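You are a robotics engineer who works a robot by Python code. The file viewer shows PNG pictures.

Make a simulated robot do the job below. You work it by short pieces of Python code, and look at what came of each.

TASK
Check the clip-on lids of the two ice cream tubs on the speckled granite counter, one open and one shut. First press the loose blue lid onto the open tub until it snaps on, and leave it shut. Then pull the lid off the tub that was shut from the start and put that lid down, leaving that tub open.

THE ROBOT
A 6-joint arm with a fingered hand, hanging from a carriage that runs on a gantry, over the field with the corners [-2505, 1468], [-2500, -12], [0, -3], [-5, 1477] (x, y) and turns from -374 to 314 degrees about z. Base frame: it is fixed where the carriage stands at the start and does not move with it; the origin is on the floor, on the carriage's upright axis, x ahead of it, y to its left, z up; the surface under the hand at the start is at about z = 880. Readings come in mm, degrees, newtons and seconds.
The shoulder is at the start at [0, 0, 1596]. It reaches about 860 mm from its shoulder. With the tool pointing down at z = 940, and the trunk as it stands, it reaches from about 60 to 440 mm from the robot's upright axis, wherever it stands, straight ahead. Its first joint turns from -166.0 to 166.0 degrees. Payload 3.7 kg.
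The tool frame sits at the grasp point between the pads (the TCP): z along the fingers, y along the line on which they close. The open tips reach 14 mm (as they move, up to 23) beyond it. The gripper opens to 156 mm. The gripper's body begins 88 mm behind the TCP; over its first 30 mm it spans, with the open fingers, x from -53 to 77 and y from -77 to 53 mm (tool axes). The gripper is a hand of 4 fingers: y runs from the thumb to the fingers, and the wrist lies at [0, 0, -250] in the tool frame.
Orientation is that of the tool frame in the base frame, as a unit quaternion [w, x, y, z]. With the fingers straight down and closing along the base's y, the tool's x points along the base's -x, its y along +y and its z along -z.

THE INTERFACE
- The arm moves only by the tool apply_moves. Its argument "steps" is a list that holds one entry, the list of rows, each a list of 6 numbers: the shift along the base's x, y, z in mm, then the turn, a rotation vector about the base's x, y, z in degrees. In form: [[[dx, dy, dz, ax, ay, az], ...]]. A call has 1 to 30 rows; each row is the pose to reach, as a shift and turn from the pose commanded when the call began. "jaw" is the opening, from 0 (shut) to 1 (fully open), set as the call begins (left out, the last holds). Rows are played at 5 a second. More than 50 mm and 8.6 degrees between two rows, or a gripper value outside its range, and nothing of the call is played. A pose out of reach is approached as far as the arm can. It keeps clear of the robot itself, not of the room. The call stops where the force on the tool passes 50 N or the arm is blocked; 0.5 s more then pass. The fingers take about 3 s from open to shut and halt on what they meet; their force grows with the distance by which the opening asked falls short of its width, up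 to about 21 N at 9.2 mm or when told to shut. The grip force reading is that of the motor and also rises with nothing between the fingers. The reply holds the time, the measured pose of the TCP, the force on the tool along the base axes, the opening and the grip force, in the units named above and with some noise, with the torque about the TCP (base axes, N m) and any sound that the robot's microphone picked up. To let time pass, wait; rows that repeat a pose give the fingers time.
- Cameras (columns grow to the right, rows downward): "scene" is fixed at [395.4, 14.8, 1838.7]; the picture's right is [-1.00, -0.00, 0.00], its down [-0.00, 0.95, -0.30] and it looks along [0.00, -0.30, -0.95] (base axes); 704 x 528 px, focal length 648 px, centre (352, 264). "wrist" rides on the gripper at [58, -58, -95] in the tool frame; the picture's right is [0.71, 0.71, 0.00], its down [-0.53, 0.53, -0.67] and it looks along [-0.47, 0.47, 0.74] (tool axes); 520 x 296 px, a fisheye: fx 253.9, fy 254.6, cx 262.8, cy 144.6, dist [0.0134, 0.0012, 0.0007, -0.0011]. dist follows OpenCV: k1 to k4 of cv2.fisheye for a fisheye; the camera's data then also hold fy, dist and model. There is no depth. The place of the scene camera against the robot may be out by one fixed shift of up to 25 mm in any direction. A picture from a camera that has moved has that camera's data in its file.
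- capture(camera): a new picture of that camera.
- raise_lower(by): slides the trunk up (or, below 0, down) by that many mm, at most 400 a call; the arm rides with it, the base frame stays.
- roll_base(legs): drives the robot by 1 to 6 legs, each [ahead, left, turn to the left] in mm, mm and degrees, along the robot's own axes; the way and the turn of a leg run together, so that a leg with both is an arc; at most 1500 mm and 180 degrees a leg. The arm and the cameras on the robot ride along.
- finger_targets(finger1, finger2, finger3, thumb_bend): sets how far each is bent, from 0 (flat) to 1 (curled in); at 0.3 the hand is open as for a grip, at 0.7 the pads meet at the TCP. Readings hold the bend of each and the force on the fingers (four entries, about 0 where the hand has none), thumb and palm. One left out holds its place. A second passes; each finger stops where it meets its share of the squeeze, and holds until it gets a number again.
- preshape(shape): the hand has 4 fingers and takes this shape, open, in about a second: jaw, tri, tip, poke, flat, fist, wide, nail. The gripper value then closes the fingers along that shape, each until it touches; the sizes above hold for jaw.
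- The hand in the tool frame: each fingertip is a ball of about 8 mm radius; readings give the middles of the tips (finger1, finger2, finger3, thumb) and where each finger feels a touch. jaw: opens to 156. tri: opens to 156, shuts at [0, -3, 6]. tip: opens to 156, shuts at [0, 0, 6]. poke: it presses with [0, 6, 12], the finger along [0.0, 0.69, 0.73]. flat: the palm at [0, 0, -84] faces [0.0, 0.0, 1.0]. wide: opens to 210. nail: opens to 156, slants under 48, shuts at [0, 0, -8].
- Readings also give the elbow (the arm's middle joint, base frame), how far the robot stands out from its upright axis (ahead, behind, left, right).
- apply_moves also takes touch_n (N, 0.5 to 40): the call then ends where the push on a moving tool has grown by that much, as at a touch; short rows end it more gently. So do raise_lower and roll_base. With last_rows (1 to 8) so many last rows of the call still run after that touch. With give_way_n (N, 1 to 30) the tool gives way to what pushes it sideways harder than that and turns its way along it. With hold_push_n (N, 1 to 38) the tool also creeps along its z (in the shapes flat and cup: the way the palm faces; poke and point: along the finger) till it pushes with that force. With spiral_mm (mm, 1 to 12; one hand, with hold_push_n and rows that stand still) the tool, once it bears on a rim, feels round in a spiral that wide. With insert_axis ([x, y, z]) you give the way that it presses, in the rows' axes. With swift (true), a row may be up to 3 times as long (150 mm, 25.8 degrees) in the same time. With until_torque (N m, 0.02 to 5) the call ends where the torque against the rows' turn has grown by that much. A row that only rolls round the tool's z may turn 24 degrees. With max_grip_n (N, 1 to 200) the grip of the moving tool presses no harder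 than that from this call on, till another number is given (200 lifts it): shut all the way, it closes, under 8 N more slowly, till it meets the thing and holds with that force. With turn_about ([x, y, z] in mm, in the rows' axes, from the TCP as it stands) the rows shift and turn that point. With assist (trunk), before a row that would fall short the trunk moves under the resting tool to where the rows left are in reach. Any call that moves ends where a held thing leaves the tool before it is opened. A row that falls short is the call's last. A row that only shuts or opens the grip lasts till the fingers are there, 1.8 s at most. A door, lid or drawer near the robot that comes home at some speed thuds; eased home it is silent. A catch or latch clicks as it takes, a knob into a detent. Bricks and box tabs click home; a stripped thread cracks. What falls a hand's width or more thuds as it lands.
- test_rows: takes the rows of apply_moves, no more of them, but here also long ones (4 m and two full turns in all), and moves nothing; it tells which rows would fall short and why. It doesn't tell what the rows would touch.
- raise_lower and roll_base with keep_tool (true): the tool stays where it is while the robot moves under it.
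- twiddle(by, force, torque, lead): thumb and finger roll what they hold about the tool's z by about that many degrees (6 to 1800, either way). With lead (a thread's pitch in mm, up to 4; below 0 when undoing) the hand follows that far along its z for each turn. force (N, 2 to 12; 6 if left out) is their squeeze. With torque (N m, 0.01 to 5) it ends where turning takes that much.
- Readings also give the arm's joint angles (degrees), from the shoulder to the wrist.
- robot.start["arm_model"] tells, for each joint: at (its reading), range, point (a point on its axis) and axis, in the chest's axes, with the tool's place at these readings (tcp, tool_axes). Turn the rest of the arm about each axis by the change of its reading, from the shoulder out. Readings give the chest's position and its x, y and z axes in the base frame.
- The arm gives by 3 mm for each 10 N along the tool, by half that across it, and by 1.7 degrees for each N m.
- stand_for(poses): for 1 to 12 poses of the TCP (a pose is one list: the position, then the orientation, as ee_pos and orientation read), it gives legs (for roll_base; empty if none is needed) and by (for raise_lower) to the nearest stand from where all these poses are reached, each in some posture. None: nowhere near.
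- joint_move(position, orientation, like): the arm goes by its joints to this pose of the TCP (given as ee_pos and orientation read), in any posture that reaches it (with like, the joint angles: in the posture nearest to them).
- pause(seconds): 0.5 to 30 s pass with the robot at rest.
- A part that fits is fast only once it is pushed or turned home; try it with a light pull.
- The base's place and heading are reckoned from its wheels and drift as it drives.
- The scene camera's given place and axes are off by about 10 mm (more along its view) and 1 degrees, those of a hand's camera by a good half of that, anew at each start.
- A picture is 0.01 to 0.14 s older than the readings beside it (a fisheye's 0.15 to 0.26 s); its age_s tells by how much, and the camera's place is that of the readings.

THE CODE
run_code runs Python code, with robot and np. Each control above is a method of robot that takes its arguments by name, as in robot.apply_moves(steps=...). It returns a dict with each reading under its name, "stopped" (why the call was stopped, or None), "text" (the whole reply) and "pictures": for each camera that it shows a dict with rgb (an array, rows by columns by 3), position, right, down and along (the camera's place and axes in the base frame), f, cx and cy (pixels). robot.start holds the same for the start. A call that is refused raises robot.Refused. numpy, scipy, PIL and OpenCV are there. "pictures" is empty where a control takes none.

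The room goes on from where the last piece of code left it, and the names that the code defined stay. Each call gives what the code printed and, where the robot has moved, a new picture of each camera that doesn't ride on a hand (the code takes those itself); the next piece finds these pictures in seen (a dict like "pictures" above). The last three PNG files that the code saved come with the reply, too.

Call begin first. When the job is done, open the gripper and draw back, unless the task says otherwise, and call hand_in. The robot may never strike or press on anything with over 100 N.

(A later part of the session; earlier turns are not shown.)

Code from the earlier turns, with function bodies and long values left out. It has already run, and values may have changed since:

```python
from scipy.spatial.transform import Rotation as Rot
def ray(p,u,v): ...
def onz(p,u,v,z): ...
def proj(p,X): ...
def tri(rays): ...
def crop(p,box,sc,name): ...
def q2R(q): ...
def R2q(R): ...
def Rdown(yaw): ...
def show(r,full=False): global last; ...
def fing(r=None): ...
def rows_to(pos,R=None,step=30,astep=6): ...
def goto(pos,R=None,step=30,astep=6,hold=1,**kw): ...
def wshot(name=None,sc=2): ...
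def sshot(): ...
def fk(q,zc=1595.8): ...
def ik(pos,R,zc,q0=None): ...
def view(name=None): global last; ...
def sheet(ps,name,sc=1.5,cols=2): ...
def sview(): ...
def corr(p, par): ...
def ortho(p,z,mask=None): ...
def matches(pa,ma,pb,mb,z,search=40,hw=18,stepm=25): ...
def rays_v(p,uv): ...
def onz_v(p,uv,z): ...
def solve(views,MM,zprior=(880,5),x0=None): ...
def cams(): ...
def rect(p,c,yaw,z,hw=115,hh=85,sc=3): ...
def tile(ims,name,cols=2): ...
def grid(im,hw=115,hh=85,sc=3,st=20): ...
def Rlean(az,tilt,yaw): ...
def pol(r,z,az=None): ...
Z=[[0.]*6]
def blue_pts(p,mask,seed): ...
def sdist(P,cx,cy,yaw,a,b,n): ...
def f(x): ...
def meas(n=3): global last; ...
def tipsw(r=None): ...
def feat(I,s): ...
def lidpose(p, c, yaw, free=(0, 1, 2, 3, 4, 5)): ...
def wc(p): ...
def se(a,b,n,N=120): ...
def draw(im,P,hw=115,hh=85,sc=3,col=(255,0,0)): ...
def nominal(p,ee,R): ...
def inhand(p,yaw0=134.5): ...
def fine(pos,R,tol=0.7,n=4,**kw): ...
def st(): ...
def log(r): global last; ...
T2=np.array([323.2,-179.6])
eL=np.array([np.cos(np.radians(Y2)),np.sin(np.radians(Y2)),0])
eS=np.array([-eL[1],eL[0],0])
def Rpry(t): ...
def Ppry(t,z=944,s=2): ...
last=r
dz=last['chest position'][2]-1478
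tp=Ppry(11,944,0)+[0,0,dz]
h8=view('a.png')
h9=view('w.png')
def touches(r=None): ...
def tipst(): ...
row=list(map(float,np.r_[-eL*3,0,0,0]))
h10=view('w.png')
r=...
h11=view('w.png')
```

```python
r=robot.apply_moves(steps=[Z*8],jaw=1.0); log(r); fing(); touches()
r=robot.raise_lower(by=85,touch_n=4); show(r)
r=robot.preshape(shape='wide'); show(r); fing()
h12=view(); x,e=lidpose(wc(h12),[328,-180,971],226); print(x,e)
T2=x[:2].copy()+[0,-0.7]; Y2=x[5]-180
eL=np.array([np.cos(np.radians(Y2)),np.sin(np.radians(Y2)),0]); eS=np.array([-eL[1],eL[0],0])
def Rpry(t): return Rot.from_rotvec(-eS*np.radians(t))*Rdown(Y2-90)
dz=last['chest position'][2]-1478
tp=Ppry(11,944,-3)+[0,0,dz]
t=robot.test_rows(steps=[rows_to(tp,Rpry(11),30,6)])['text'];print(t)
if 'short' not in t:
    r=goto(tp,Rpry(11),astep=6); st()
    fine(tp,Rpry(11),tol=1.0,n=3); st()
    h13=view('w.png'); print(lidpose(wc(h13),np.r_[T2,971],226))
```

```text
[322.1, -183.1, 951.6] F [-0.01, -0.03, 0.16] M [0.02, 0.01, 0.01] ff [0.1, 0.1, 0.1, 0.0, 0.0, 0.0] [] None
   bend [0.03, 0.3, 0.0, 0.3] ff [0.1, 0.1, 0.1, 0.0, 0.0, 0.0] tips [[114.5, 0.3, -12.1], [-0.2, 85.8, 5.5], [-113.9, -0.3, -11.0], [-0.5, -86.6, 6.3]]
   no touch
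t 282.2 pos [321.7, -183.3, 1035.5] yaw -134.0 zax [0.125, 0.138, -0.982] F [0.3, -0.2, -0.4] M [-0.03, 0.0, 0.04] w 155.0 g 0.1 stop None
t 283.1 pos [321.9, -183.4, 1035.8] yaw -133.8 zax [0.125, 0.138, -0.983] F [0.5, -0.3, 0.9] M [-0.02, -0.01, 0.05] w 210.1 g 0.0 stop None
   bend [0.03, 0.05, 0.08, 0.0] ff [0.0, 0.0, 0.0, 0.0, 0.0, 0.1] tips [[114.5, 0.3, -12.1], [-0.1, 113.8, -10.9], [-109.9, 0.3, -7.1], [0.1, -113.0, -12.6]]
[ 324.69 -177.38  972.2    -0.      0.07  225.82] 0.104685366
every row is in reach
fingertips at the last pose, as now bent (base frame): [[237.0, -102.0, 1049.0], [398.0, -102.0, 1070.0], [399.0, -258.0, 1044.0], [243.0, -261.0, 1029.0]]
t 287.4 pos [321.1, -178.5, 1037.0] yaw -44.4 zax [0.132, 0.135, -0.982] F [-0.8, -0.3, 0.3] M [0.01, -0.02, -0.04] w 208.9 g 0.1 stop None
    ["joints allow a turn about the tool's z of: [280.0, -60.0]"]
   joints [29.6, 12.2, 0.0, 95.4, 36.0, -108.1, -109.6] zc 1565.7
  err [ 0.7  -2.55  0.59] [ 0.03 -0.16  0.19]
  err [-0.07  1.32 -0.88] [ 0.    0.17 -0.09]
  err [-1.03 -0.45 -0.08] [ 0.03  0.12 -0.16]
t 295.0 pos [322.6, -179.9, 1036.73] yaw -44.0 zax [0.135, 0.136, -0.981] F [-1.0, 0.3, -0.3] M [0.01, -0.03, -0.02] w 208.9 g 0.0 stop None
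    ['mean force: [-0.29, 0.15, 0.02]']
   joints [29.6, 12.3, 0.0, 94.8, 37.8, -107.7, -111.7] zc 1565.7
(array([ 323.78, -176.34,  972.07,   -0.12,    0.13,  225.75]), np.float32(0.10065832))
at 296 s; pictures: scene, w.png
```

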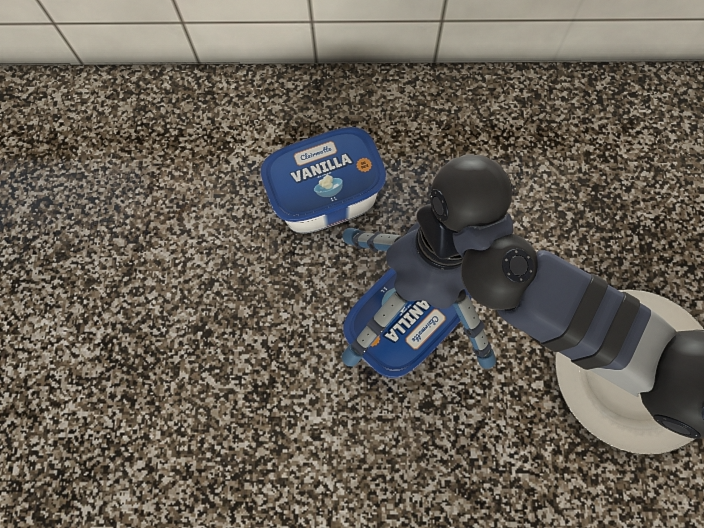

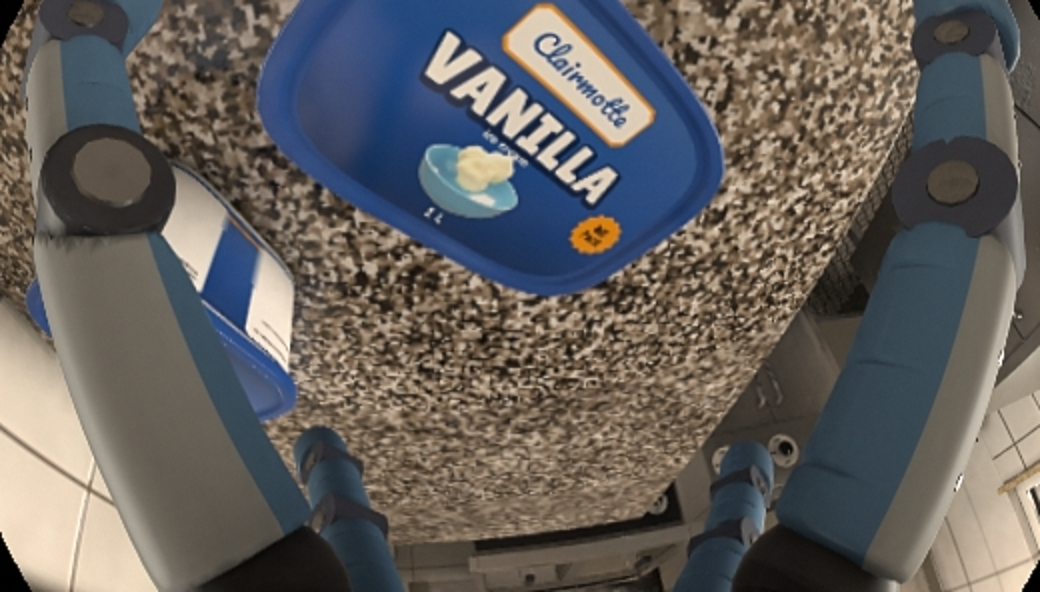

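```python
T2=np.array([324.2,-177.3])
r=robot.raise_lower(by=-50); show(r)
r=robot.raise_lower(by=Ppry(11,944,0)[2]-last['ee_pos'][2],touch_n=3); show(r); touches(); tipst()
h14=view(); print(lidpose(wc(h14),np.r_[T2,971],226))
r=robot.finger_targets(finger1=0.3,finger3=0.3); log(r); fing()
r=robot.finger_targets(finger1=0.38,finger3=0.38); log(r); fing(); touches()
r=robot.finger_targets(finger1=0.5,finger3=0.5); log(r); fing(); touches()
r=robot.pause(seconds=1); log(r); fing(); touches(); tipst()
h15=view('w.png'); print(lidpose(wc(h15),np.r_[T2,971],226))
```

```text
t 296.9 pos [322.0, -180.2, 986.7] yaw -44.2 zax [0.129, 0.139, -0.982] F [0.5, 0.0, -0.5] M [0.01, -0.02, -0.02] w 208.9 g 0.0 stop None
t 299.6 pos [321.1, -179.9, 950.2] yaw -44.2 zax [0.129, 0.139, -0.982] F [0.3, 0.8, 0.6] M [-0.01, 0.01, 0.0] w 208.9 g 0.1 stop None
   no touch
   tips in tub frame [[-6.1, 114.9, 962.6], [105.6, 0.3, 982.5], [-5.0, -109.5, 956.8], [-116.2, 0.9, 941.9]]
(array([ 323.96, -175.94,  971.26,   -0.03,    0.07,  225.71]), np.float32(0.1106247))
[320.8, -180.1, 950.3] F [-0.07, -0.23, 0.16] M [0.01, -0.01, 0.01] ff [0.0, 0.0, 0.0, 0.0, 0.0, 0.0] [] None
   bend [0.29, 0.04, 0.18, 0.0] ff [0.0, 0.0, 0.0, 0.0, 0.0, 0.0] tips [[87.8, 0.8, 6.3], [-0.1, 113.8, -10.9], [-99.4, 0.2, 1.3], [0.5, -111.7, -13.1]]
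[320.8, -180.1, 950.3] F [0.05, 0.15, -0.08] M [-0.03, 0.02, 0.0] ff [0.0, 0.0, 0.1, 0.0, 0.0, 0.1] [] None
   bend [0.34, 0.04, 0.2, 0.0] ff [0.0, 0.0, 0.1, 0.0, 0.0, 0.1] tips [[79.8, -0.5, 6.5], [-0.1, 113.8, -10.9], [-97.8, 0.3, 1.0], [0.5, -111.7, -13.1]]
   no touch
[320.6, -179.6, 950.3] F [-0.44, 0.45, -0.28] M [0.06, 0.05, -0.01] ff [4.0, 0.1, 2.6, 0.0, 0.0, 0.0] [] None
   bend [0.45, 0.04, 0.36, 0.0] ff [4.0, 0.1, 2.6, 0.0, 0.0, 0.0] tips [[56.3, 0.1, 9.5], [-0.1, 113.8, -10.9], [-72.7, -0.4, 9.6], [0.5, -111.7, -13.1]]
   touch f1 [49.4, 0.2, 8.7] tub frame [ -2.43  50.44 942.12]
   touch f3 [-63.3, 0.0, -23.6] tub frame [ -8.45 -62.48 973.06]
[320.7, -179.6, 950.2] F [-0.96, 1.2, -0.71] M [0.07, 0.04, 0.01] ff [4.2, 0.1, 2.3, 0.0, 0.1, 0.0] [] None
   bend [0.45, 0.04, 0.37, 0.0] ff [4.2, 0.1, 2.3, 0.0, 0.1, 0.0] tips [[56.3, 0.1, 9.5], [-0.1, 113.8, -10.9], [-71.7, 0.2, 9.9], [0.5, -111.7, -13.1]]
   touch f1 [49.9, 0.5, 9.4] tub frame [ -1.93  50.87 941.39]
   touch f3 [-64.0, -0.2, -23.9] tub frame [ -8.63 -63.26 973.21]
   tips in tub frame [[-2.3, 57.3, 941.3], [105.7, 0.8, 982.1], [-1.9, -70.7, 940.0], [-116.3, 1.3, 942.3]]
(array([ 326.77, -178.54,  972.  ,   -0.01,   -0.01,  225.97]), np.float32(0.11058605))
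at 306 s; pictures: scene, w.png
```

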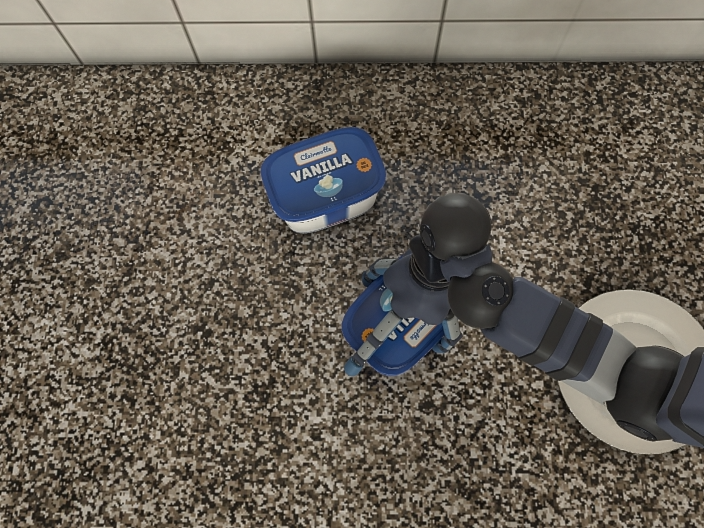

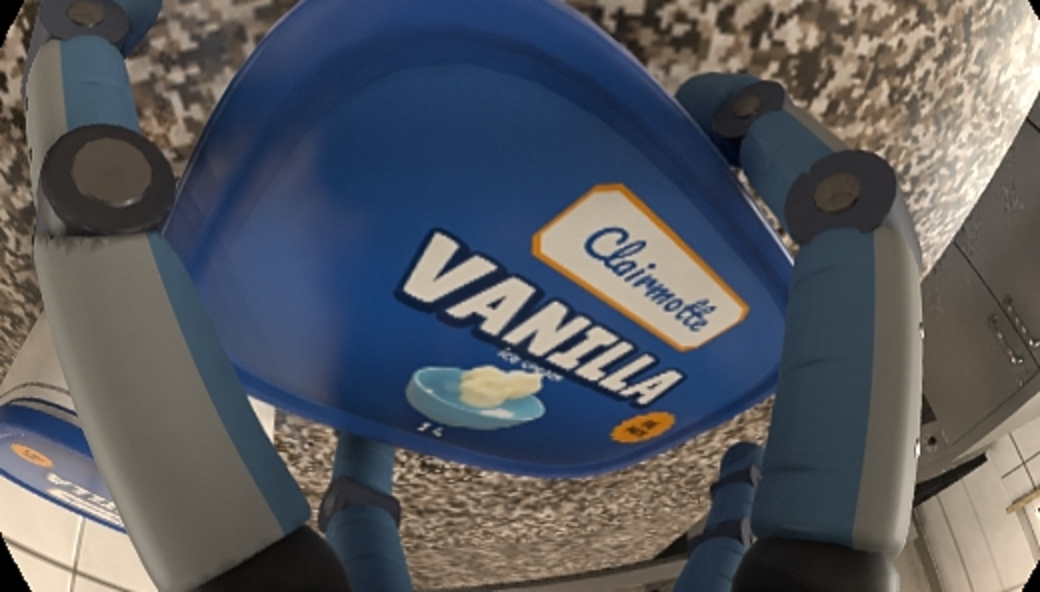

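```python
r=robot.apply_moves(steps=[Z*10],jaw=1.0); log(r); fing(); touches()
h16=view(); x,e=lidpose(wc(h16),np.r_[T2,971],226); print(x)
T2=x[:2]+[0,-0.7]
fine(Ppry(11,945,-5),Rpry(11),tol=1.0,n=3); touches(); tipst()
r=robot.apply_moves(steps=[Z*14],jaw=0.42,max_grip_n=200); log(r); fing(); touches(); tipst()
r=robot.pause(seconds=0.6); log(r); touches()
h17=view('w.png'); print(lidpose(wc(h17),np.r_[T2,971],226))
```

```text
[320.9, -180.9, 950.7] F [-0.21, 0.44, -0.27] M [0.0, 0.02, 0.01] ff [0.0, 0.1, 0.0, 0.1, 0.0, 0.1] [] None
   bend [0.05, 0.04, 0.06, 0.0] ff [0.0, 0.1, 0.0, 0.1, 0.0, 0.1] tips [[113.8, -0.2, -12.3], [-0.1, 113.8, -10.9], [-113.5, 0.6, -10.9], [0.5, -111.7, -13.1]]
   no touch
[ 326.48 -180.26  971.09   -0.13   -0.03  226.02]
  err [ 1.29 -4.47  0.19] [-0.1  -0.21 -0.08]
  err [ 1.09 -1.77 -1.01] [0.   0.1  0.24]
  err [-0.11 -0.07  2.06] [-0.11  0.07 -0.28]
t 316.1 pos [322.7, -185.7, 951.5] yaw -44.4 zax [0.136, 0.138, -0.981] F [0.1, 0.6, -0.5] M [0.0, -0.02, 0.0] w 208.2 g 0.1 stop None
    ['mean force: [-0.14, 0.0, 0.23]']
   no touch
   tips in tub frame [[-8.1, 113.2, 963.5], [103.5, -1.1, 984.2], [-8.0, -114.1, 962.4], [-118.1, 0.4, 942.7]]
[323.7, -185.3, 954.3] F [-0.65, -0.47, 2.28] M [0.51, -0.47, 0.01] ff [20.5, 13.1, 19.7, 0.0, 16.9, 0.1] [] None
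   bend [0.43, 0.21, 0.44, 0.34] ff [20.5, 13.1, 19.7, 0.0, 16.9, 0.1] tips [[59.5, 2.5, 7.0], [-0.2, 97.6, -2.4], [-57.9, 3.3, 7.2], [-0.1, -83.5, 6.0]]
   touch f1 [56.2, 2.7, 5.4] tub frame [ -1.14  55.16 949.58]
   touch f2 [0.6, 97.4, 2.0] tub frame [ 90.59  -0.65 972.85]
   touch f3 [-52.8, 2.8, 6.1] tub frame [ -1.15 -53.84 948.94]
   touch th [0.9, -71.0, -34.0] tub frame [-81.61   0.05 972.59]
   tips in tub frame [[-1.0, 58.5, 948.0], [89.9, -1.4, 977.2], [-0.4, -58.9, 948.0], [-85.4, -1.0, 930.9]]
[323.8, -185.3, 954.4] F [-1.69, -1.14, 5.76] M [0.52, -0.54, 0.03] ff [20.7, 13.0, 19.9, 0.0, 15.2, 0.0] [] None
   touch f1 [55.7, 2.9, 5.7] tub frame [ -0.79  54.58 949.38]
   touch f2 [0.1, 96.3, 3.5] tub frame [ 89.86  -1.21 971.5 ]
   touch f3 [-52.6, 3.3, 5.7] tub frame [ -0.67 -53.72 949.6 ]
   touch th [0.3, -71.6, -34.0] tub frame [-82.18  -0.6  972.37]
(array([ 330.3 , -177.07,  972.77,   -1.28,    1.14,  226.08]), np.float32(0.1257735))
at 321 s; pictures: scene, w.png
```

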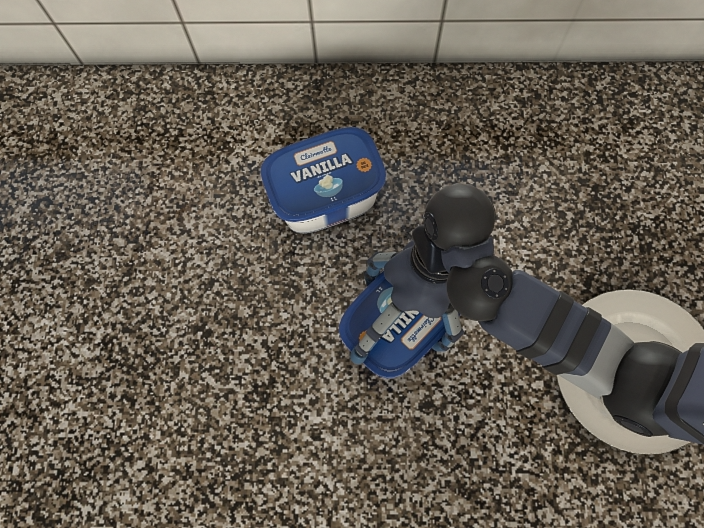

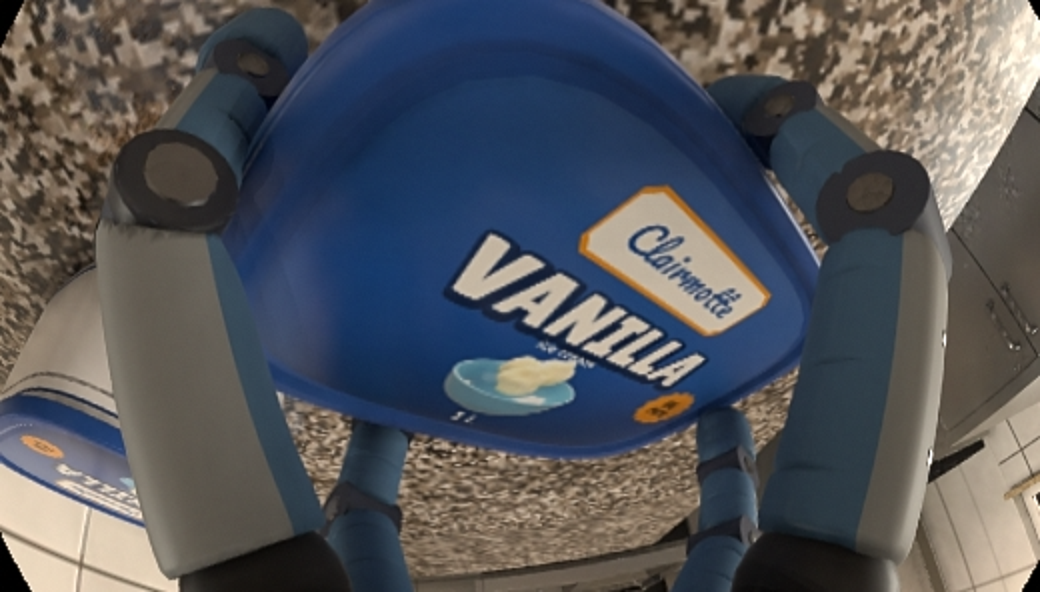

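```python
r=robot.finger_targets(finger2=0.0,thumb_bend=0.0); log(r); fing(); touches()
r=robot.pause(seconds=1.5); log(r); fing(); touches(); tipst(); show(r)
h18=view('w.png'); print(lidpose(wc(h18),np.r_[T2,971],226))
```

```text
[322.7, -186.5, 950.6] F [-0.97, -1.0, 1.77] M [0.01, -0.06, 0.04] ff [20.0, 1.0, 19.3, 0.0, 0.0, 0.0] [] None
   bend [0.43, 0.14, 0.45, 0.12] ff [20.0, 1.0, 19.3, 0.0, 0.0, 0.0] tips [[59.5, 2.5, 7.0], [-0.4, 106.0, -6.5], [-57.9, 3.3, 7.2], [-0.1, -114.0, -11.8]]
   touch f1 [56.3, 3.2, 6.2] tub frame [ -2.2   55.14 945.1 ]
   touch f2 [0.0, 100.1, -2.2] tub frame [ 91.27  -1.3  971.71]
   touch f3 [-52.8, 4.1, 6.4] tub frame [ -1.45 -53.96 945.11]
[322.6, -186.6, 950.5] F [-1.19, -0.04, 1.48] M [-0.03, -0.04, 0.04] ff [19.9, 0.6, 19.4, 0.0, 0.0, 0.1] [] None
   bend [0.43, 0.13, 0.45, 0.02] ff [19.9, 0.6, 19.4, 0.0, 0.0, 0.1] tips [[59.5, 2.5, 7.0], [-0.4, 106.0, -6.5], [-57.9, 3.3, 7.2], [0.4, -117.4, -15.0]]
   touch f1 [56.1, 2.8, 6.1] tub frame [ -2.75  54.94 945.02]
   touch f2 [-0.4, 98.9, -3.9] tub frame [ 89.63  -1.69 973.05]
   touch f3 [-52.5, 3.5, 7.0] tub frame [ -2.07 -53.66 944.31]
   tips in tub frame [[-2.9, 58.3, 944.1], [96.1, -1.7, 977.0], [-2.2, -59.1, 944.1], [-124.9, -0.6, 943.0]]
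t 323.6 pos [322.6, -186.6, 950.5] yaw -44.3 zax [0.132, 0.135, -0.982] F [-1.7, -0.4, 2.0] M [-0.03, -0.04, 0.04] w 121.0 g 20.7 stop None
    ['mean force: [-1.19, -0.04, 1.48]', 'touch: [[56.1, 2.8, 6.1], [-0.4, 98.9, -3.9], [-52.5, 3.5, 7.0], -]']
(array([ 327.77, -177.86,  971.3 ,   -0.07,    0.07,  226.27]), np.float32(0.113681786))
at 324 s; pictures: scene, w.png
```

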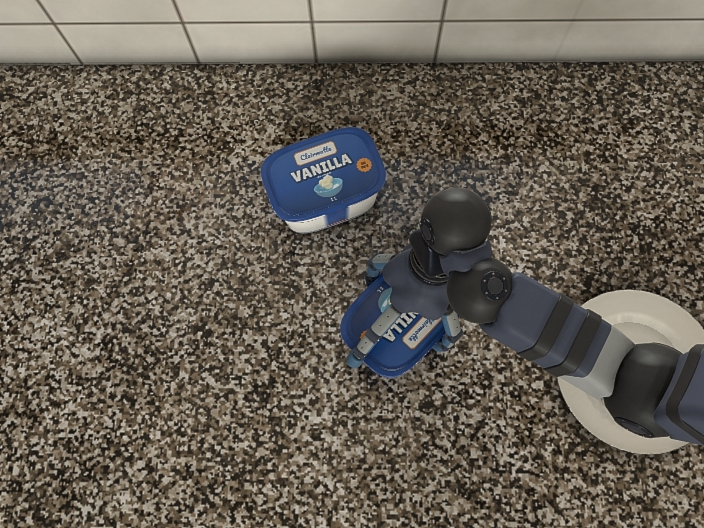

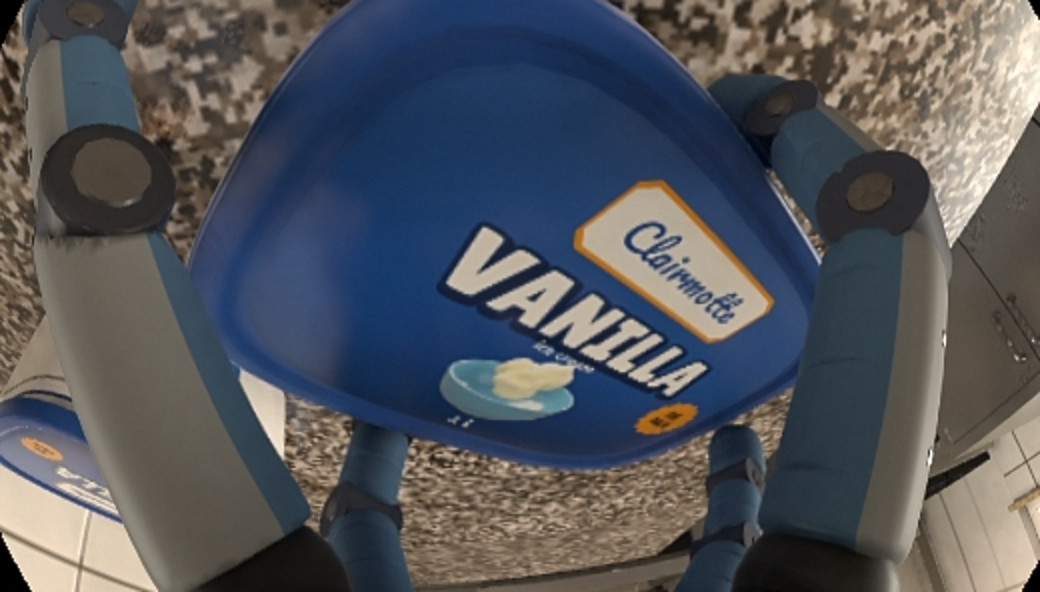

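```python
r=robot.finger_targets(finger2=0.0); log(r); fing(); touches()
def pivot():
    t=tipsw(); return ((t[0]+t[2])/2-np.array(last['ee_pos'])).tolist()
def tilt(deg,n=4,hold=3,dz=0,dl=0,**kw):
    rows=[list(map(float,np.r_[(np.array([0,0,dz])+eL*dl)*i/n,-eS*deg*i/n])) for i in range(1,n+1)]
    r=robot.apply_moves(steps=[rows+[rows[-1]]*hold],turn_about=pivot(),**kw); log(r)
    z=q2R(r['orientation']).as_matrix()[:,2]
    F=np.array(r.get('mean force',r['contact_force']))
    print('   tilt %.1f  F_L %.1f F_z %.1f M_S %.2f'%(np.degrees(np.arcsin(z@eL)),F@eL,F[2],np.array(r['moment'])@eS)); return r
r=tilt(-4.5); touches(); tipst()
r=robot.finger_targets(finger2=0.22); log(r); fing(); touches(); tipst()
r=robot.pause(seconds=1); log(r); touches()
h19=view('w.png'); print(lidpose(wc(h19),np.r_[T2,971],226))
```

```text
[322.6, -186.6, 950.5] F [-1.3, -0.43, 1.25] M [0.03, -0.02, 0.04] ff [19.9, 0.1, 19.3, 0.0, 0.1, 0.0] [] None
   bend [0.43, 0.12, 0.45, 0.02] ff [19.9, 0.1, 19.3, 0.0, 0.1, 0.0] tips [[59.5, 2.5, 7.0], [0.0, 108.3, -7.9], [-57.8, 3.8, 7.4], [0.4, -117.4, -15.0]]
   touch f1 [55.3, 3.1, 5.8] tub frame [ -2.52  54.14 945.37]
   touch f3 [-53.1, 4.5, 7.3] tub frame [ -1.03 -54.26 944.2 ]
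[323.0, -186.0, 950.8] F [-0.75, -1.83, 2.44] M [0.06, -0.04, 0.02] ff [19.3, 0.5, 19.9, 0.1, 0.0, 0.1] [] None
   tilt 6.5  F_L -1.8 F_z 2.4 M_S -0.07
   touch f1 [55.7, 2.7, 5.8] tub frame [ -2.62  54.66 945.15]
   touch f2 [0.4, 98.5, -10.3] tub frame [ 90.66  -0.67 972.21]
   touch f3 [-53.2, 3.4, 7.0] tub frame [ -1.93 -54.25 944.41]
   tips in tub frame [[-2.7, 58.5, 943.9], [100.7, -1.1, 970.9], [-2.6, -59.6, 943.9], [-124.4, -0.5, 952.4]]
[323.9, -185.7, 952.0] F [-0.34, -1.36, 2.43] M [0.21, -0.22, 0.06] ff [19.7, 3.4, 20.0, 0.1, 0.0, 0.1] [] None
   bend [0.43, 0.11, 0.45, 0.02] ff [19.7, 3.4, 20.0, 0.1, 0.0, 0.1] tips [[59.5, 2.5, 7.0], [-0.6, 107.4, -5.5], [-58.6, 2.7, 7.5], [0.4, -117.4, -15.0]]
   touch f1 [55.8, 3.3, 5.9] tub frame [ -1.17  54.33 946.47]
   touch f2 [0.2, 97.9, -10.2] tub frame [ 90.89  -1.35 973.35]
   touch f3 [-53.3, 3.2, 6.9] tub frame [ -1.29 -54.77 945.56]
   tips in tub frame [[-1.8, 58.0, 945.3], [100.9, -2.2, 969.8], [-1.7, -60.1, 944.9], [-123.5, -0.9, 953.5]]
[323.8, -185.7, 952.0] F [-0.31, -0.47, 2.27] M [0.2, -0.18, 0.05] ff [19.7, 3.3, 20.0, 0.1, 0.0, 0.0] [] None
   touch f1 [55.5, 3.6, 5.9] tub frame [ -0.93  54.1  946.45]
   touch f2 [-0.2, 97.5, -9.2] tub frame [ 90.49  -1.66 972.56]
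   touch f3 [-52.8, 2.7, 7.3] tub frame [ -1.79 -54.2  945.17]
(array([ 328.73, -177.28,  971.67,   -0.11,    0.1 ,  226.3 ]), np.float32(0.10882064))
at 329 s; pictures: scene, w.png
```

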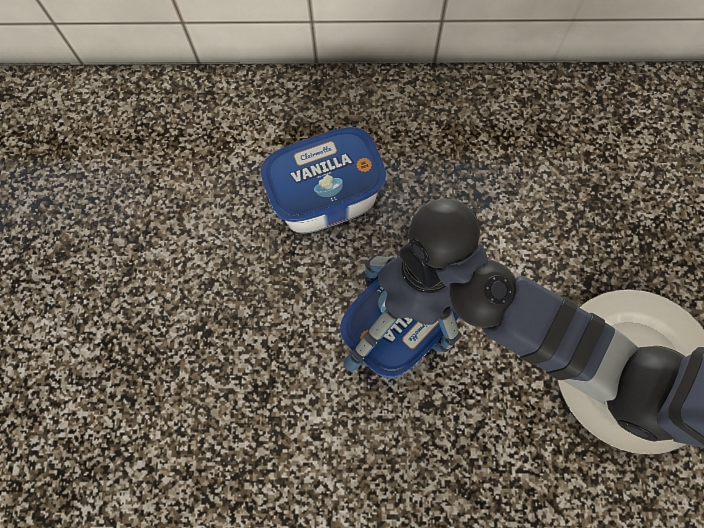

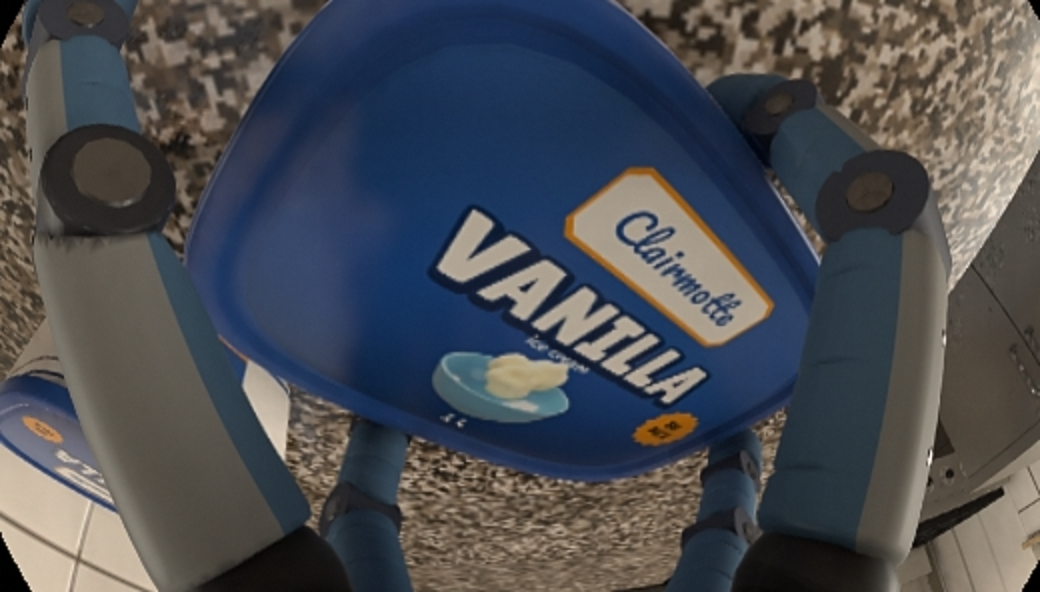

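```python
r=robot.apply_moves(steps=[Z*12],jaw=1.0); log(r); fing(); touches()
h20=view(); x,e=lidpose(wc(h20),np.r_[T2,971],226); print(x)
T2=x[:2]+[0,-0.7]
r=goto(Ppry(0,947,0),Rpry(0),astep=2,touch_n=4); touches()
r=goto(Ppry(-11,947,7),Rpry(-11),astep=2,touch_n=4); touches(); st()
fine(Ppry(-11,947,7),Rpry(-11),tol=1.0,n=2); touches(); tipst()
r=robot.apply_moves(steps=[Z*16],jaw=0.42,max_grip_n=200); log(r); fing(); touches(); tipst()
h21=view('w.png'); x,e=lidpose(wc(h21),np.r_[T2,971],226); print(x,(x[:2]-T2)@eL[:2])
```

```text
[323.1, -185.7, 949.7] F [0.08, 0.05, 0.5] M [0.01, 0.01, 0.0] ff [0.1, 0.0, 0.1, 0.0, 0.0, 0.1] [] None
   bend [0.05, 0.07, 0.05, 0.0] ff [0.1, 0.0, 0.1, 0.0, 0.0, 0.1] tips [[113.6, -0.3, -12.6], [0.4, 113.8, -10.9], [-114.4, 0.4, -11.7], [0.2, -113.5, -12.9]]
   no touch
[ 329.2  -176.17  972.37   -0.01   -0.    226.34]
t 335.2 pos [329.0, -176.7, 954.0] yaw -44.3 zax [0.002, 0.004, -1.0] F [-0.8, -0.3, -0.4] M [-0.01, -0.01, 0.0] w 209.6 g 0.0 stop None
    ["joints allow a turn about the tool's z of: [240.0, -100.0]"]
   no touch
t 336.9 pos [334.5, -171.3, 953.3] yaw -44.4 zax [-0.132, -0.144, -0.981] F [-0.4, -0.1, 0.2] M [0.02, 0.01, 0.02] w 209.6 g 0.1 stop None
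    ["joints allow a turn about the tool's z of: [210.0, -130.0]"]
   no touch
   joints [25.8, 17.4, 0.0, 87.0, -32.1, -110.7, -40.8] zc 1483.0
  err [ 0.34  0.37 -0.48] [0.28 0.02 0.07]
t 338.4 pos [334.53, -171.4, 953.37] yaw -44.3 zax [-0.133, -0.142, -0.981] F [-0.5, -0.2, -0.4] M [0.01, -0.03, -0.01] w 209.6 g 0.0 stop None
    ['mean force: [0.01, 0.01, 0.14]']
   no touch
   tips in tub frame [[9.9, 113.6, 965.4], [121.4, 0.2, 942.0], [10.2, -114.4, 965.2], [-101.2, 0.4, 988.0]]
[334.3, -171.5, 958.0] F [-0.42, -0.21, 4.79] M [-0.75, 0.85, -0.03] ff [19.9, 18.0, 20.3, 0.0, 20.3, 0.0] [] None
   bend [0.44, 0.34, 0.44, 0.33] ff [19.9, 18.0, 20.3, 0.0, 20.3, 0.0] tips [[58.9, 0.3, 7.1], [0.6, 78.4, 5.3], [-58.6, 0.4, 6.7], [-0.1, -92.9, 1.6]]
   touch f1 [54.7, 0.3, 5.2] tub frame [  6.62  54.75 952.53]
   touch f2 [-0.2, 70.9, -33.5] tub frame [ 84.13  -0.19 974.2 ]
   touch f3 [-55.4, -0.5, 4.4] tub frame [  5.77 -55.34 954.18]
   touch th [0.3, -92.0, 6.8] tub frame [-83.67   0.68 972.65]
   tips in tub frame [[6.2, 58.9, 950.7], [82.5, 0.4, 934.7], [6.1, -58.6, 951.8], [-83.3, 0.3, 977.9]]
[ 327.48 -179.3   974.05    1.32   -1.3   226.27] -2.9392144360562753
at 343 s; pictures: scene, w.png
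```

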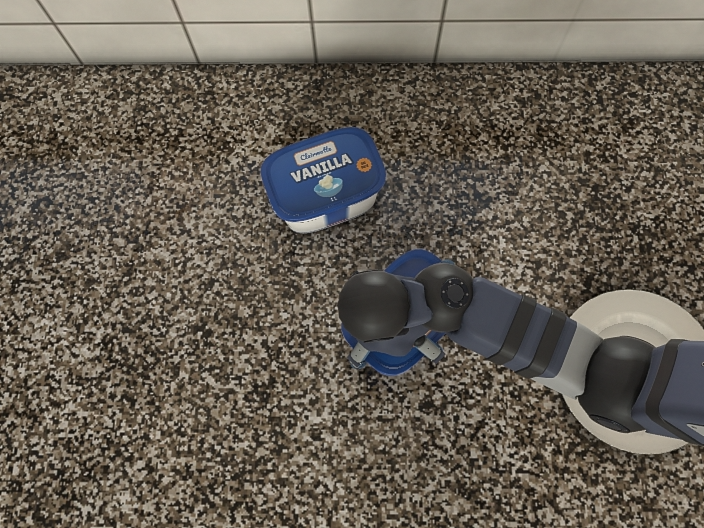

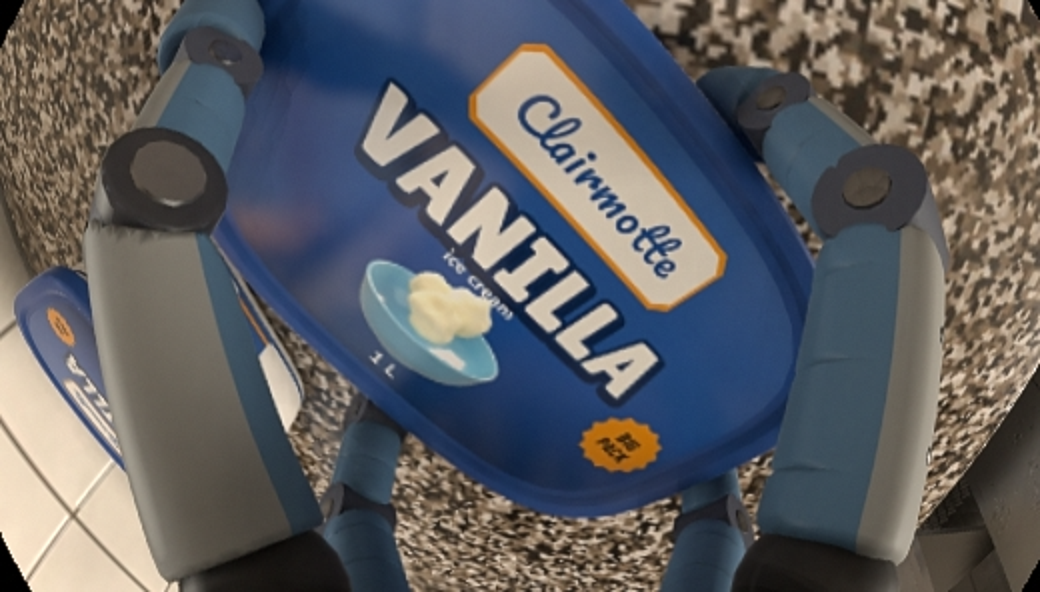

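```python
r=robot.finger_targets(finger2=0.0,thumb_bend=0.0); log(r)
r=robot.finger_targets(finger2=0.0,thumb_bend=0.0); log(r)
r=robot.pause(seconds=1); log(r); fing(); touches(); tipst()
x,e=lidpose(wc(view()),np.r_[T2,971],226); print(x,(x[:2]-T2)@eL[:2])
r=tilt(9,n=9); touches()
r=tilt(8,n=8); touches(); tipst(); st()
h22=view('w.png'); x,e=lidpose(wc(h22),np.r_[T2,971],226); print(x,(x[:2]-T2)@eL[:2])
```

```text
[334.9, -171.2, 955.6] F [-0.26, 0.35, 3.95] M [-0.01, 0.04, 0.0] ff [20.0, 0.0, 19.5, 0.0, 0.0, 0.0] [] None
[334.9, -171.2, 955.6] F [-0.52, 0.21, 3.39] M [-0.01, 0.05, 0.01] ff [20.1, 0.1, 19.4, 0.0, 0.1, 0.1] [] None
[334.9, -171.2, 955.6] F [-0.63, 0.44, 3.18] M [0.04, 0.04, 0.03] ff [20.1, 0.1, 19.5, 0.0, 0.0, 0.0] [] None
   bend [0.44, 0.0, 0.44, 0.02] ff [20.1, 0.1, 19.5, 0.0, 0.0, 0.0] tips [[59.3, -1.0, 7.1], [0.5, 115.0, -12.5], [-58.6, 0.4, 6.7], [-0.6, -115.9, -14.9]]
   touch f1 [54.8, -1.6, 5.2] tub frame [  5.51  54.64 950.57]
   touch f3 [-53.5, 0.5, 5.3] tub frame [  7.43 -53.66 950.54]
   tips in tub frame [[5.7, 59.1, 948.6], [123.3, 0.2, 945.3], [7.1, -58.8, 949.2], [-102.7, -0.5, 992.9]]
[ 328.65 -177.57  971.68   -0.07   -0.06  226.58] -0.8810547762312209
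[334.2, -171.4, 954.2] F [-0.05, 0.4, 0.14] M [-0.05, 0.06, 0.02] ff [20.3, 0.0, 20.2, 0.1, 0.0, 0.0] [] None
   tilt -2.1  F_L 0.3 F_z 0.1 M_S 0.08
   touch f1 [55.1, -0.2, 4.8] tub frame [  7.16  55.32 949.32]
   touch f3 [-54.9, 0.0, 5.2] tub frame [  7.1  -54.68 949.1 ]
[335.4, -173.1, 954.5] F [-1.29, 0.57, 3.46] M [-0.05, 0.09, 0.01] ff [20.6, 0.0, 19.1, 0.0, 0.1, 0.1] [] None
   tilt 5.7  F_L -0.5 F_z 3.5 M_S 0.10
   touch f1 [54.7, -1.7, 5.6] tub frame [  5.96  52.87 948.63]
   touch f3 [-54.0, -0.9, 4.6] tub frame [  6.52 -55.83 949.96]
   tips in tub frame [[6.1, 58.2, 948.4], [120.2, -1.4, 978.5], [6.0, -59.8, 949.4], [-109.8, -2.3, 957.7]]
   joints [27.2, 12.7, 0.0, 94.5, 19.8, -106.3, -91.9] zc 1483.0
[ 327.56 -177.24  972.35   -0.04   -0.    226.47] -1.4123586214354478
at 352 s; pictures: scene, w.png
```

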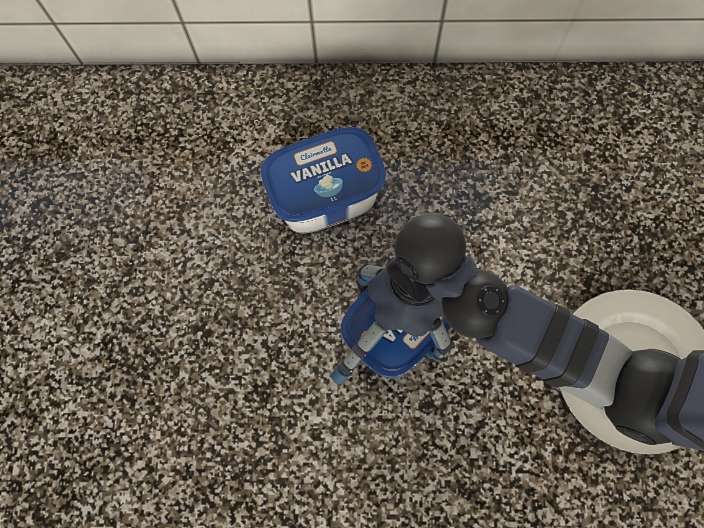

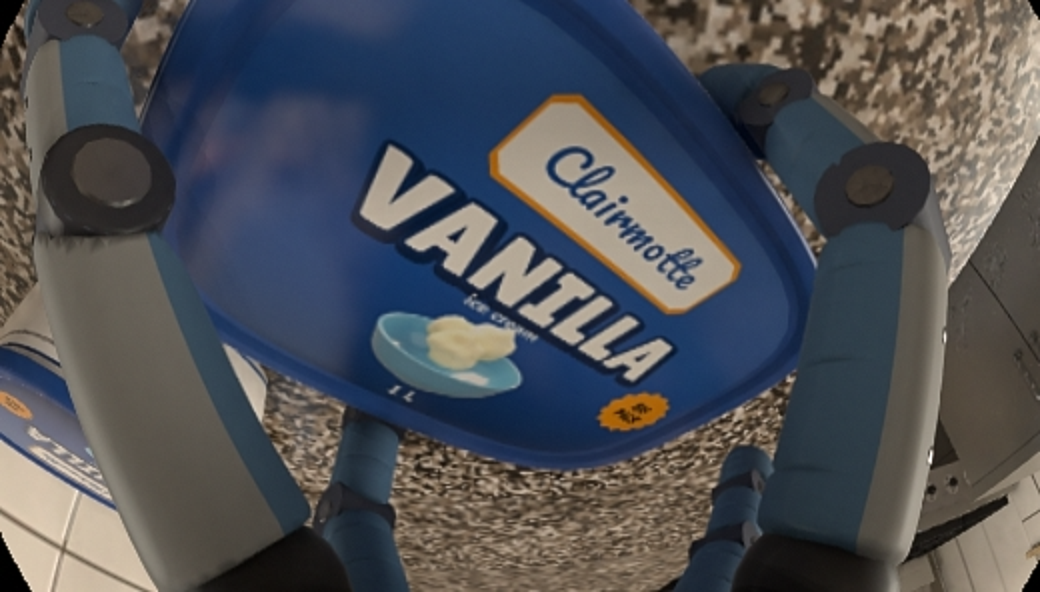

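```python
r=robot.finger_targets(finger2=0.3); log(r); fing(); touches()
r=robot.finger_targets(finger2=0.5); log(r); fing(); touches()
r=robot.pause(seconds=1.5); log(r); fing(); touches(); tipst()
h23=view('w.png'); x,e=lidpose(wc(h23),np.r_[T2,971],226); print(x,(x[:2]-T2)@eL[:2])
```

```text
[335.7, -172.9, 954.6] F [-1.05, 0.97, 3.59] M [-0.06, 0.03, -0.05] ff [20.7, 2.1, 19.4, 0.1, 0.0, 0.0] [] None
   bend [0.43, 0.27, 0.44, 0.02] ff [20.7, 2.1, 19.4, 0.1, 0.0, 0.0] tips [[60.0, -1.6, 5.8], [-0.1, 90.5, 4.1], [-58.0, -1.5, 5.1], [-0.6, -115.9, -14.9]]
   touch f1 [55.4, -1.2, 4.5] tub frame [  6.71  53.5  949.91]
   touch f2 [0.2, 80.1, -10.6] tub frame [ 85.98  -1.76 973.32]
   touch f3 [-54.5, -0.4, 4.7] tub frame [  7.39 -56.41 949.97]
[335.9, -171.4, 953.2] F [0.71, 2.33, 3.11] M [-0.06, 0.07, -0.03] ff [20.9, 6.2, 19.6, 0.1, 0.0, 0.0] [] None
   bend [0.43, 0.3, 0.44, 0.02] ff [20.9, 6.2, 19.6, 0.1, 0.0, 0.0] tips [[60.3, -3.1, 5.8], [-0.2, 84.7, 6.4], [-56.6, -1.2, 6.0], [-0.6, -115.9, -14.9]]
   touch f1 [55.6, -3.3, 5.7] tub frame [  5.96  54.6  947.1 ]
   touch f2 [-0.4, 77.8, -10.6] tub frame [ 84.91  -1.46 971.68]
   touch f3 [-55.1, -1.9, 4.7] tub frame [  7.12 -56.1  948.42]
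[335.9, -171.4, 953.2] F [1.08, 2.37, 3.23] M [-0.03, 0.01, -0.04] ff [20.9, 6.2, 19.7, 0.0, 0.0, 0.0] [] None
   bend [0.43, 0.3, 0.44, 0.02] ff [20.9, 6.2, 19.7, 0.0, 0.0, 0.0] tips [[60.3, -3.1, 5.8], [-0.2, 84.7, 6.4], [-56.6, -1.2, 6.0], [-0.6, -115.9, -14.9]]
   touch f1 [55.2, -2.7, 4.4] tub frame [  6.42  54.2  948.46]
   touch f2 [0.0, 77.7, -11.1] tub frame [ 84.76  -1.06 972.17]
   touch f3 [-53.7, -1.6, 5.3] tub frame [  7.48 -54.7  947.85]
   tips in tub frame [[6.2, 59.3, 947.0], [93.5, -1.3, 955.5], [7.9, -57.6, 947.2], [-108.2, -1.4, 956.2]]
[ 326.55 -177.92  970.71   -0.07    0.01  226.45] -2.5952387210923087
at 356 s; pictures: scene, w.png
```

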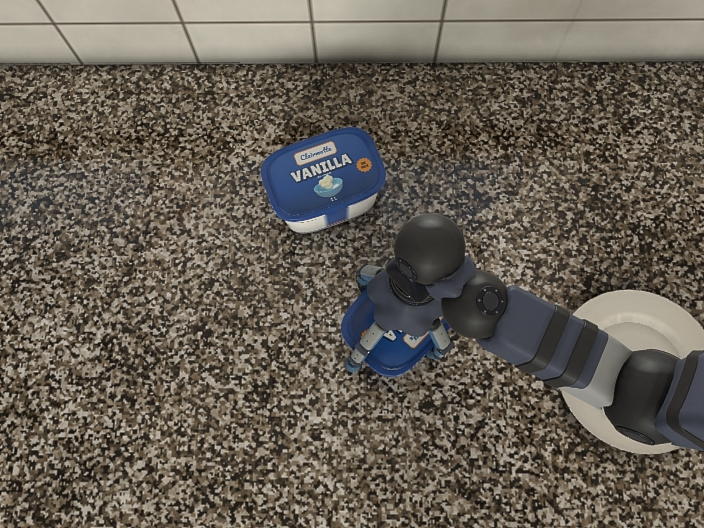

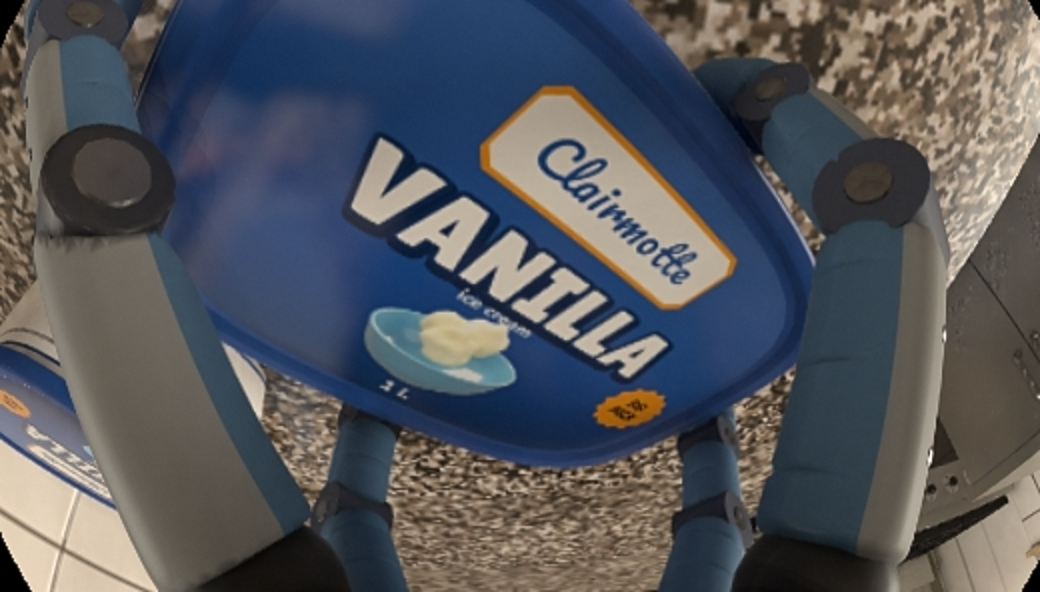

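```python
r=tilt(0,n=2,dz=-1.5)
for i in range(5):
    r=tilt(1.0,n=2,hold=3); touches()
    if 'heard' in r['text']: break
fing(); tipst()
h24=view('w.png'); x,e=lidpose(wc(h24),np.r_[T2,971],226); print(x,(x[:2]-T2)@eL[:2])
```

```text
[335.9, -171.3, 953.1] F [0.57, 1.43, 5.41] M [-0.04, 0.08, -0.01] ff [20.6, 6.2, 19.7, 0.1, 0.0, 0.0] [] None
   tilt 5.9  F_L 1.4 F_z 5.4 M_S 0.08
[336.0, -171.3, 952.9] F [0.11, 1.85, 6.52] M [-0.11, 0.17, 0.0] ff [20.6, 6.4, 19.3, 0.0, 0.0, 0.1] [] None
   tilt 6.7  F_L 1.4 F_z 6.5 M_S 0.20
   touch f1 [55.2, -3.1, 5.6] tub frame [  6.28  54.17 946.72]
   touch f2 [0.7, 78.1, -9.4] tub frame [ 85.21  -0.18 971.3 ]
   touch f3 [-54.4, -3.3, 5.4] tub frame [  6.11 -55.43 947.41]
[336.0, -171.3, 952.9] F [0.56, 1.71, 4.28] M [-0.22, 0.26, -0.03] ff [20.6, 6.6, 19.8, 0.1, 0.1, 0.0] [] None
   tilt 7.4  F_L 1.6 F_z 4.3 M_S 0.34
   touch f1 [55.2, -2.9, 5.1] tub frame [  6.49  54.18 947.26]
   touch f2 [0.7, 77.1, -9.0] tub frame [ 84.04  -0.19 971.74]
   touch f3 [-54.0, -3.7, 5.0] tub frame [  5.73 -55.02 947.67]
[335.9, -171.4, 952.8] F [0.64, 1.59, 5.55] M [-0.26, 0.34, -0.02] ff [20.7, 6.7, 19.8, 0.0, 0.6, 0.0] [] None
   tilt 8.3  F_L 1.6 F_z 5.5 M_S 0.42
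   touch f1 [55.4, -2.7, 4.6] tub frame [  6.6   54.38 947.63]
   touch f2 [-0.4, 77.6, -8.6] tub frame [ 84.15  -1.34 972.47]
   touch f3 [-54.6, -3.0, 4.8] tub frame [  6.3  -55.62 947.84]
   touch th [-0.2, -94.6, -34.0] tub frame [-89.91  -1.08 972.85]
[335.6, -172.4, 953.7] F [0.14, 2.03, 6.68] M [-0.36, 0.41, -0.05] ff [20.8, 7.1, 19.6, 0.1, 2.0, 0.1] [] None
   tilt 8.9  F_L 1.6 F_z 6.7 M_S 0.54
   touch f1 [54.3, -2.4, 5.1] tub frame [  6.1   52.8  948.07]
   touch f2 [0.2, 79.4, -7.2] tub frame [ 85.    -1.23 973.07]
   touch f3 [-53.4, -2.7, 6.0] tub frame [  5.91 -54.9  947.57]
   touch th [-0.1, -93.7, -34.4] tub frame [-90.22  -1.47 973.22]
[335.2, -172.6, 953.8] F [1.47, 1.12, 7.86] M [-0.44, 0.59, -0.01] ff [20.3, 6.9, 20.3, 0.0, 3.3, 0.0] [] None
   tilt 9.7  F_L 1.8 F_z 7.9 M_S 0.73
   touch f1 [55.1, -2.7, 5.5] tub frame [  5.47  53.74 947.64]
   touch f2 [0.1, 79.0, -7.0] tub frame [ 83.95  -1.08 973.95]
   touch f3 [-53.2, -2.8, 4.9] tub frame [  5.34 -54.56 948.78]
   touch th [0.2, -94.3, -35.4] tub frame [-91.66  -1.1  972.88]
   bend [0.43, 0.3, 0.44, 0.0] ff [20.3, 6.9, 20.3, 0.0, 3.3, 0.0] tips [[60.3, -3.1, 5.8], [-0.1, 86.1, 5.3], [-58.3, -2.7, 5.4], [-0.6, -114.6, -14.2]]
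   tips in tub frame [[5.1, 58.9, 947.3], [93.0, -1.3, 963.0], [5.5, -59.7, 948.3], [-108.1, -2.0, 948.6]]
[ 326.73 -178.45  971.57   -0.05    0.    226.28] -2.849362623568455
at 364 s; pictures: scene, w.png
```

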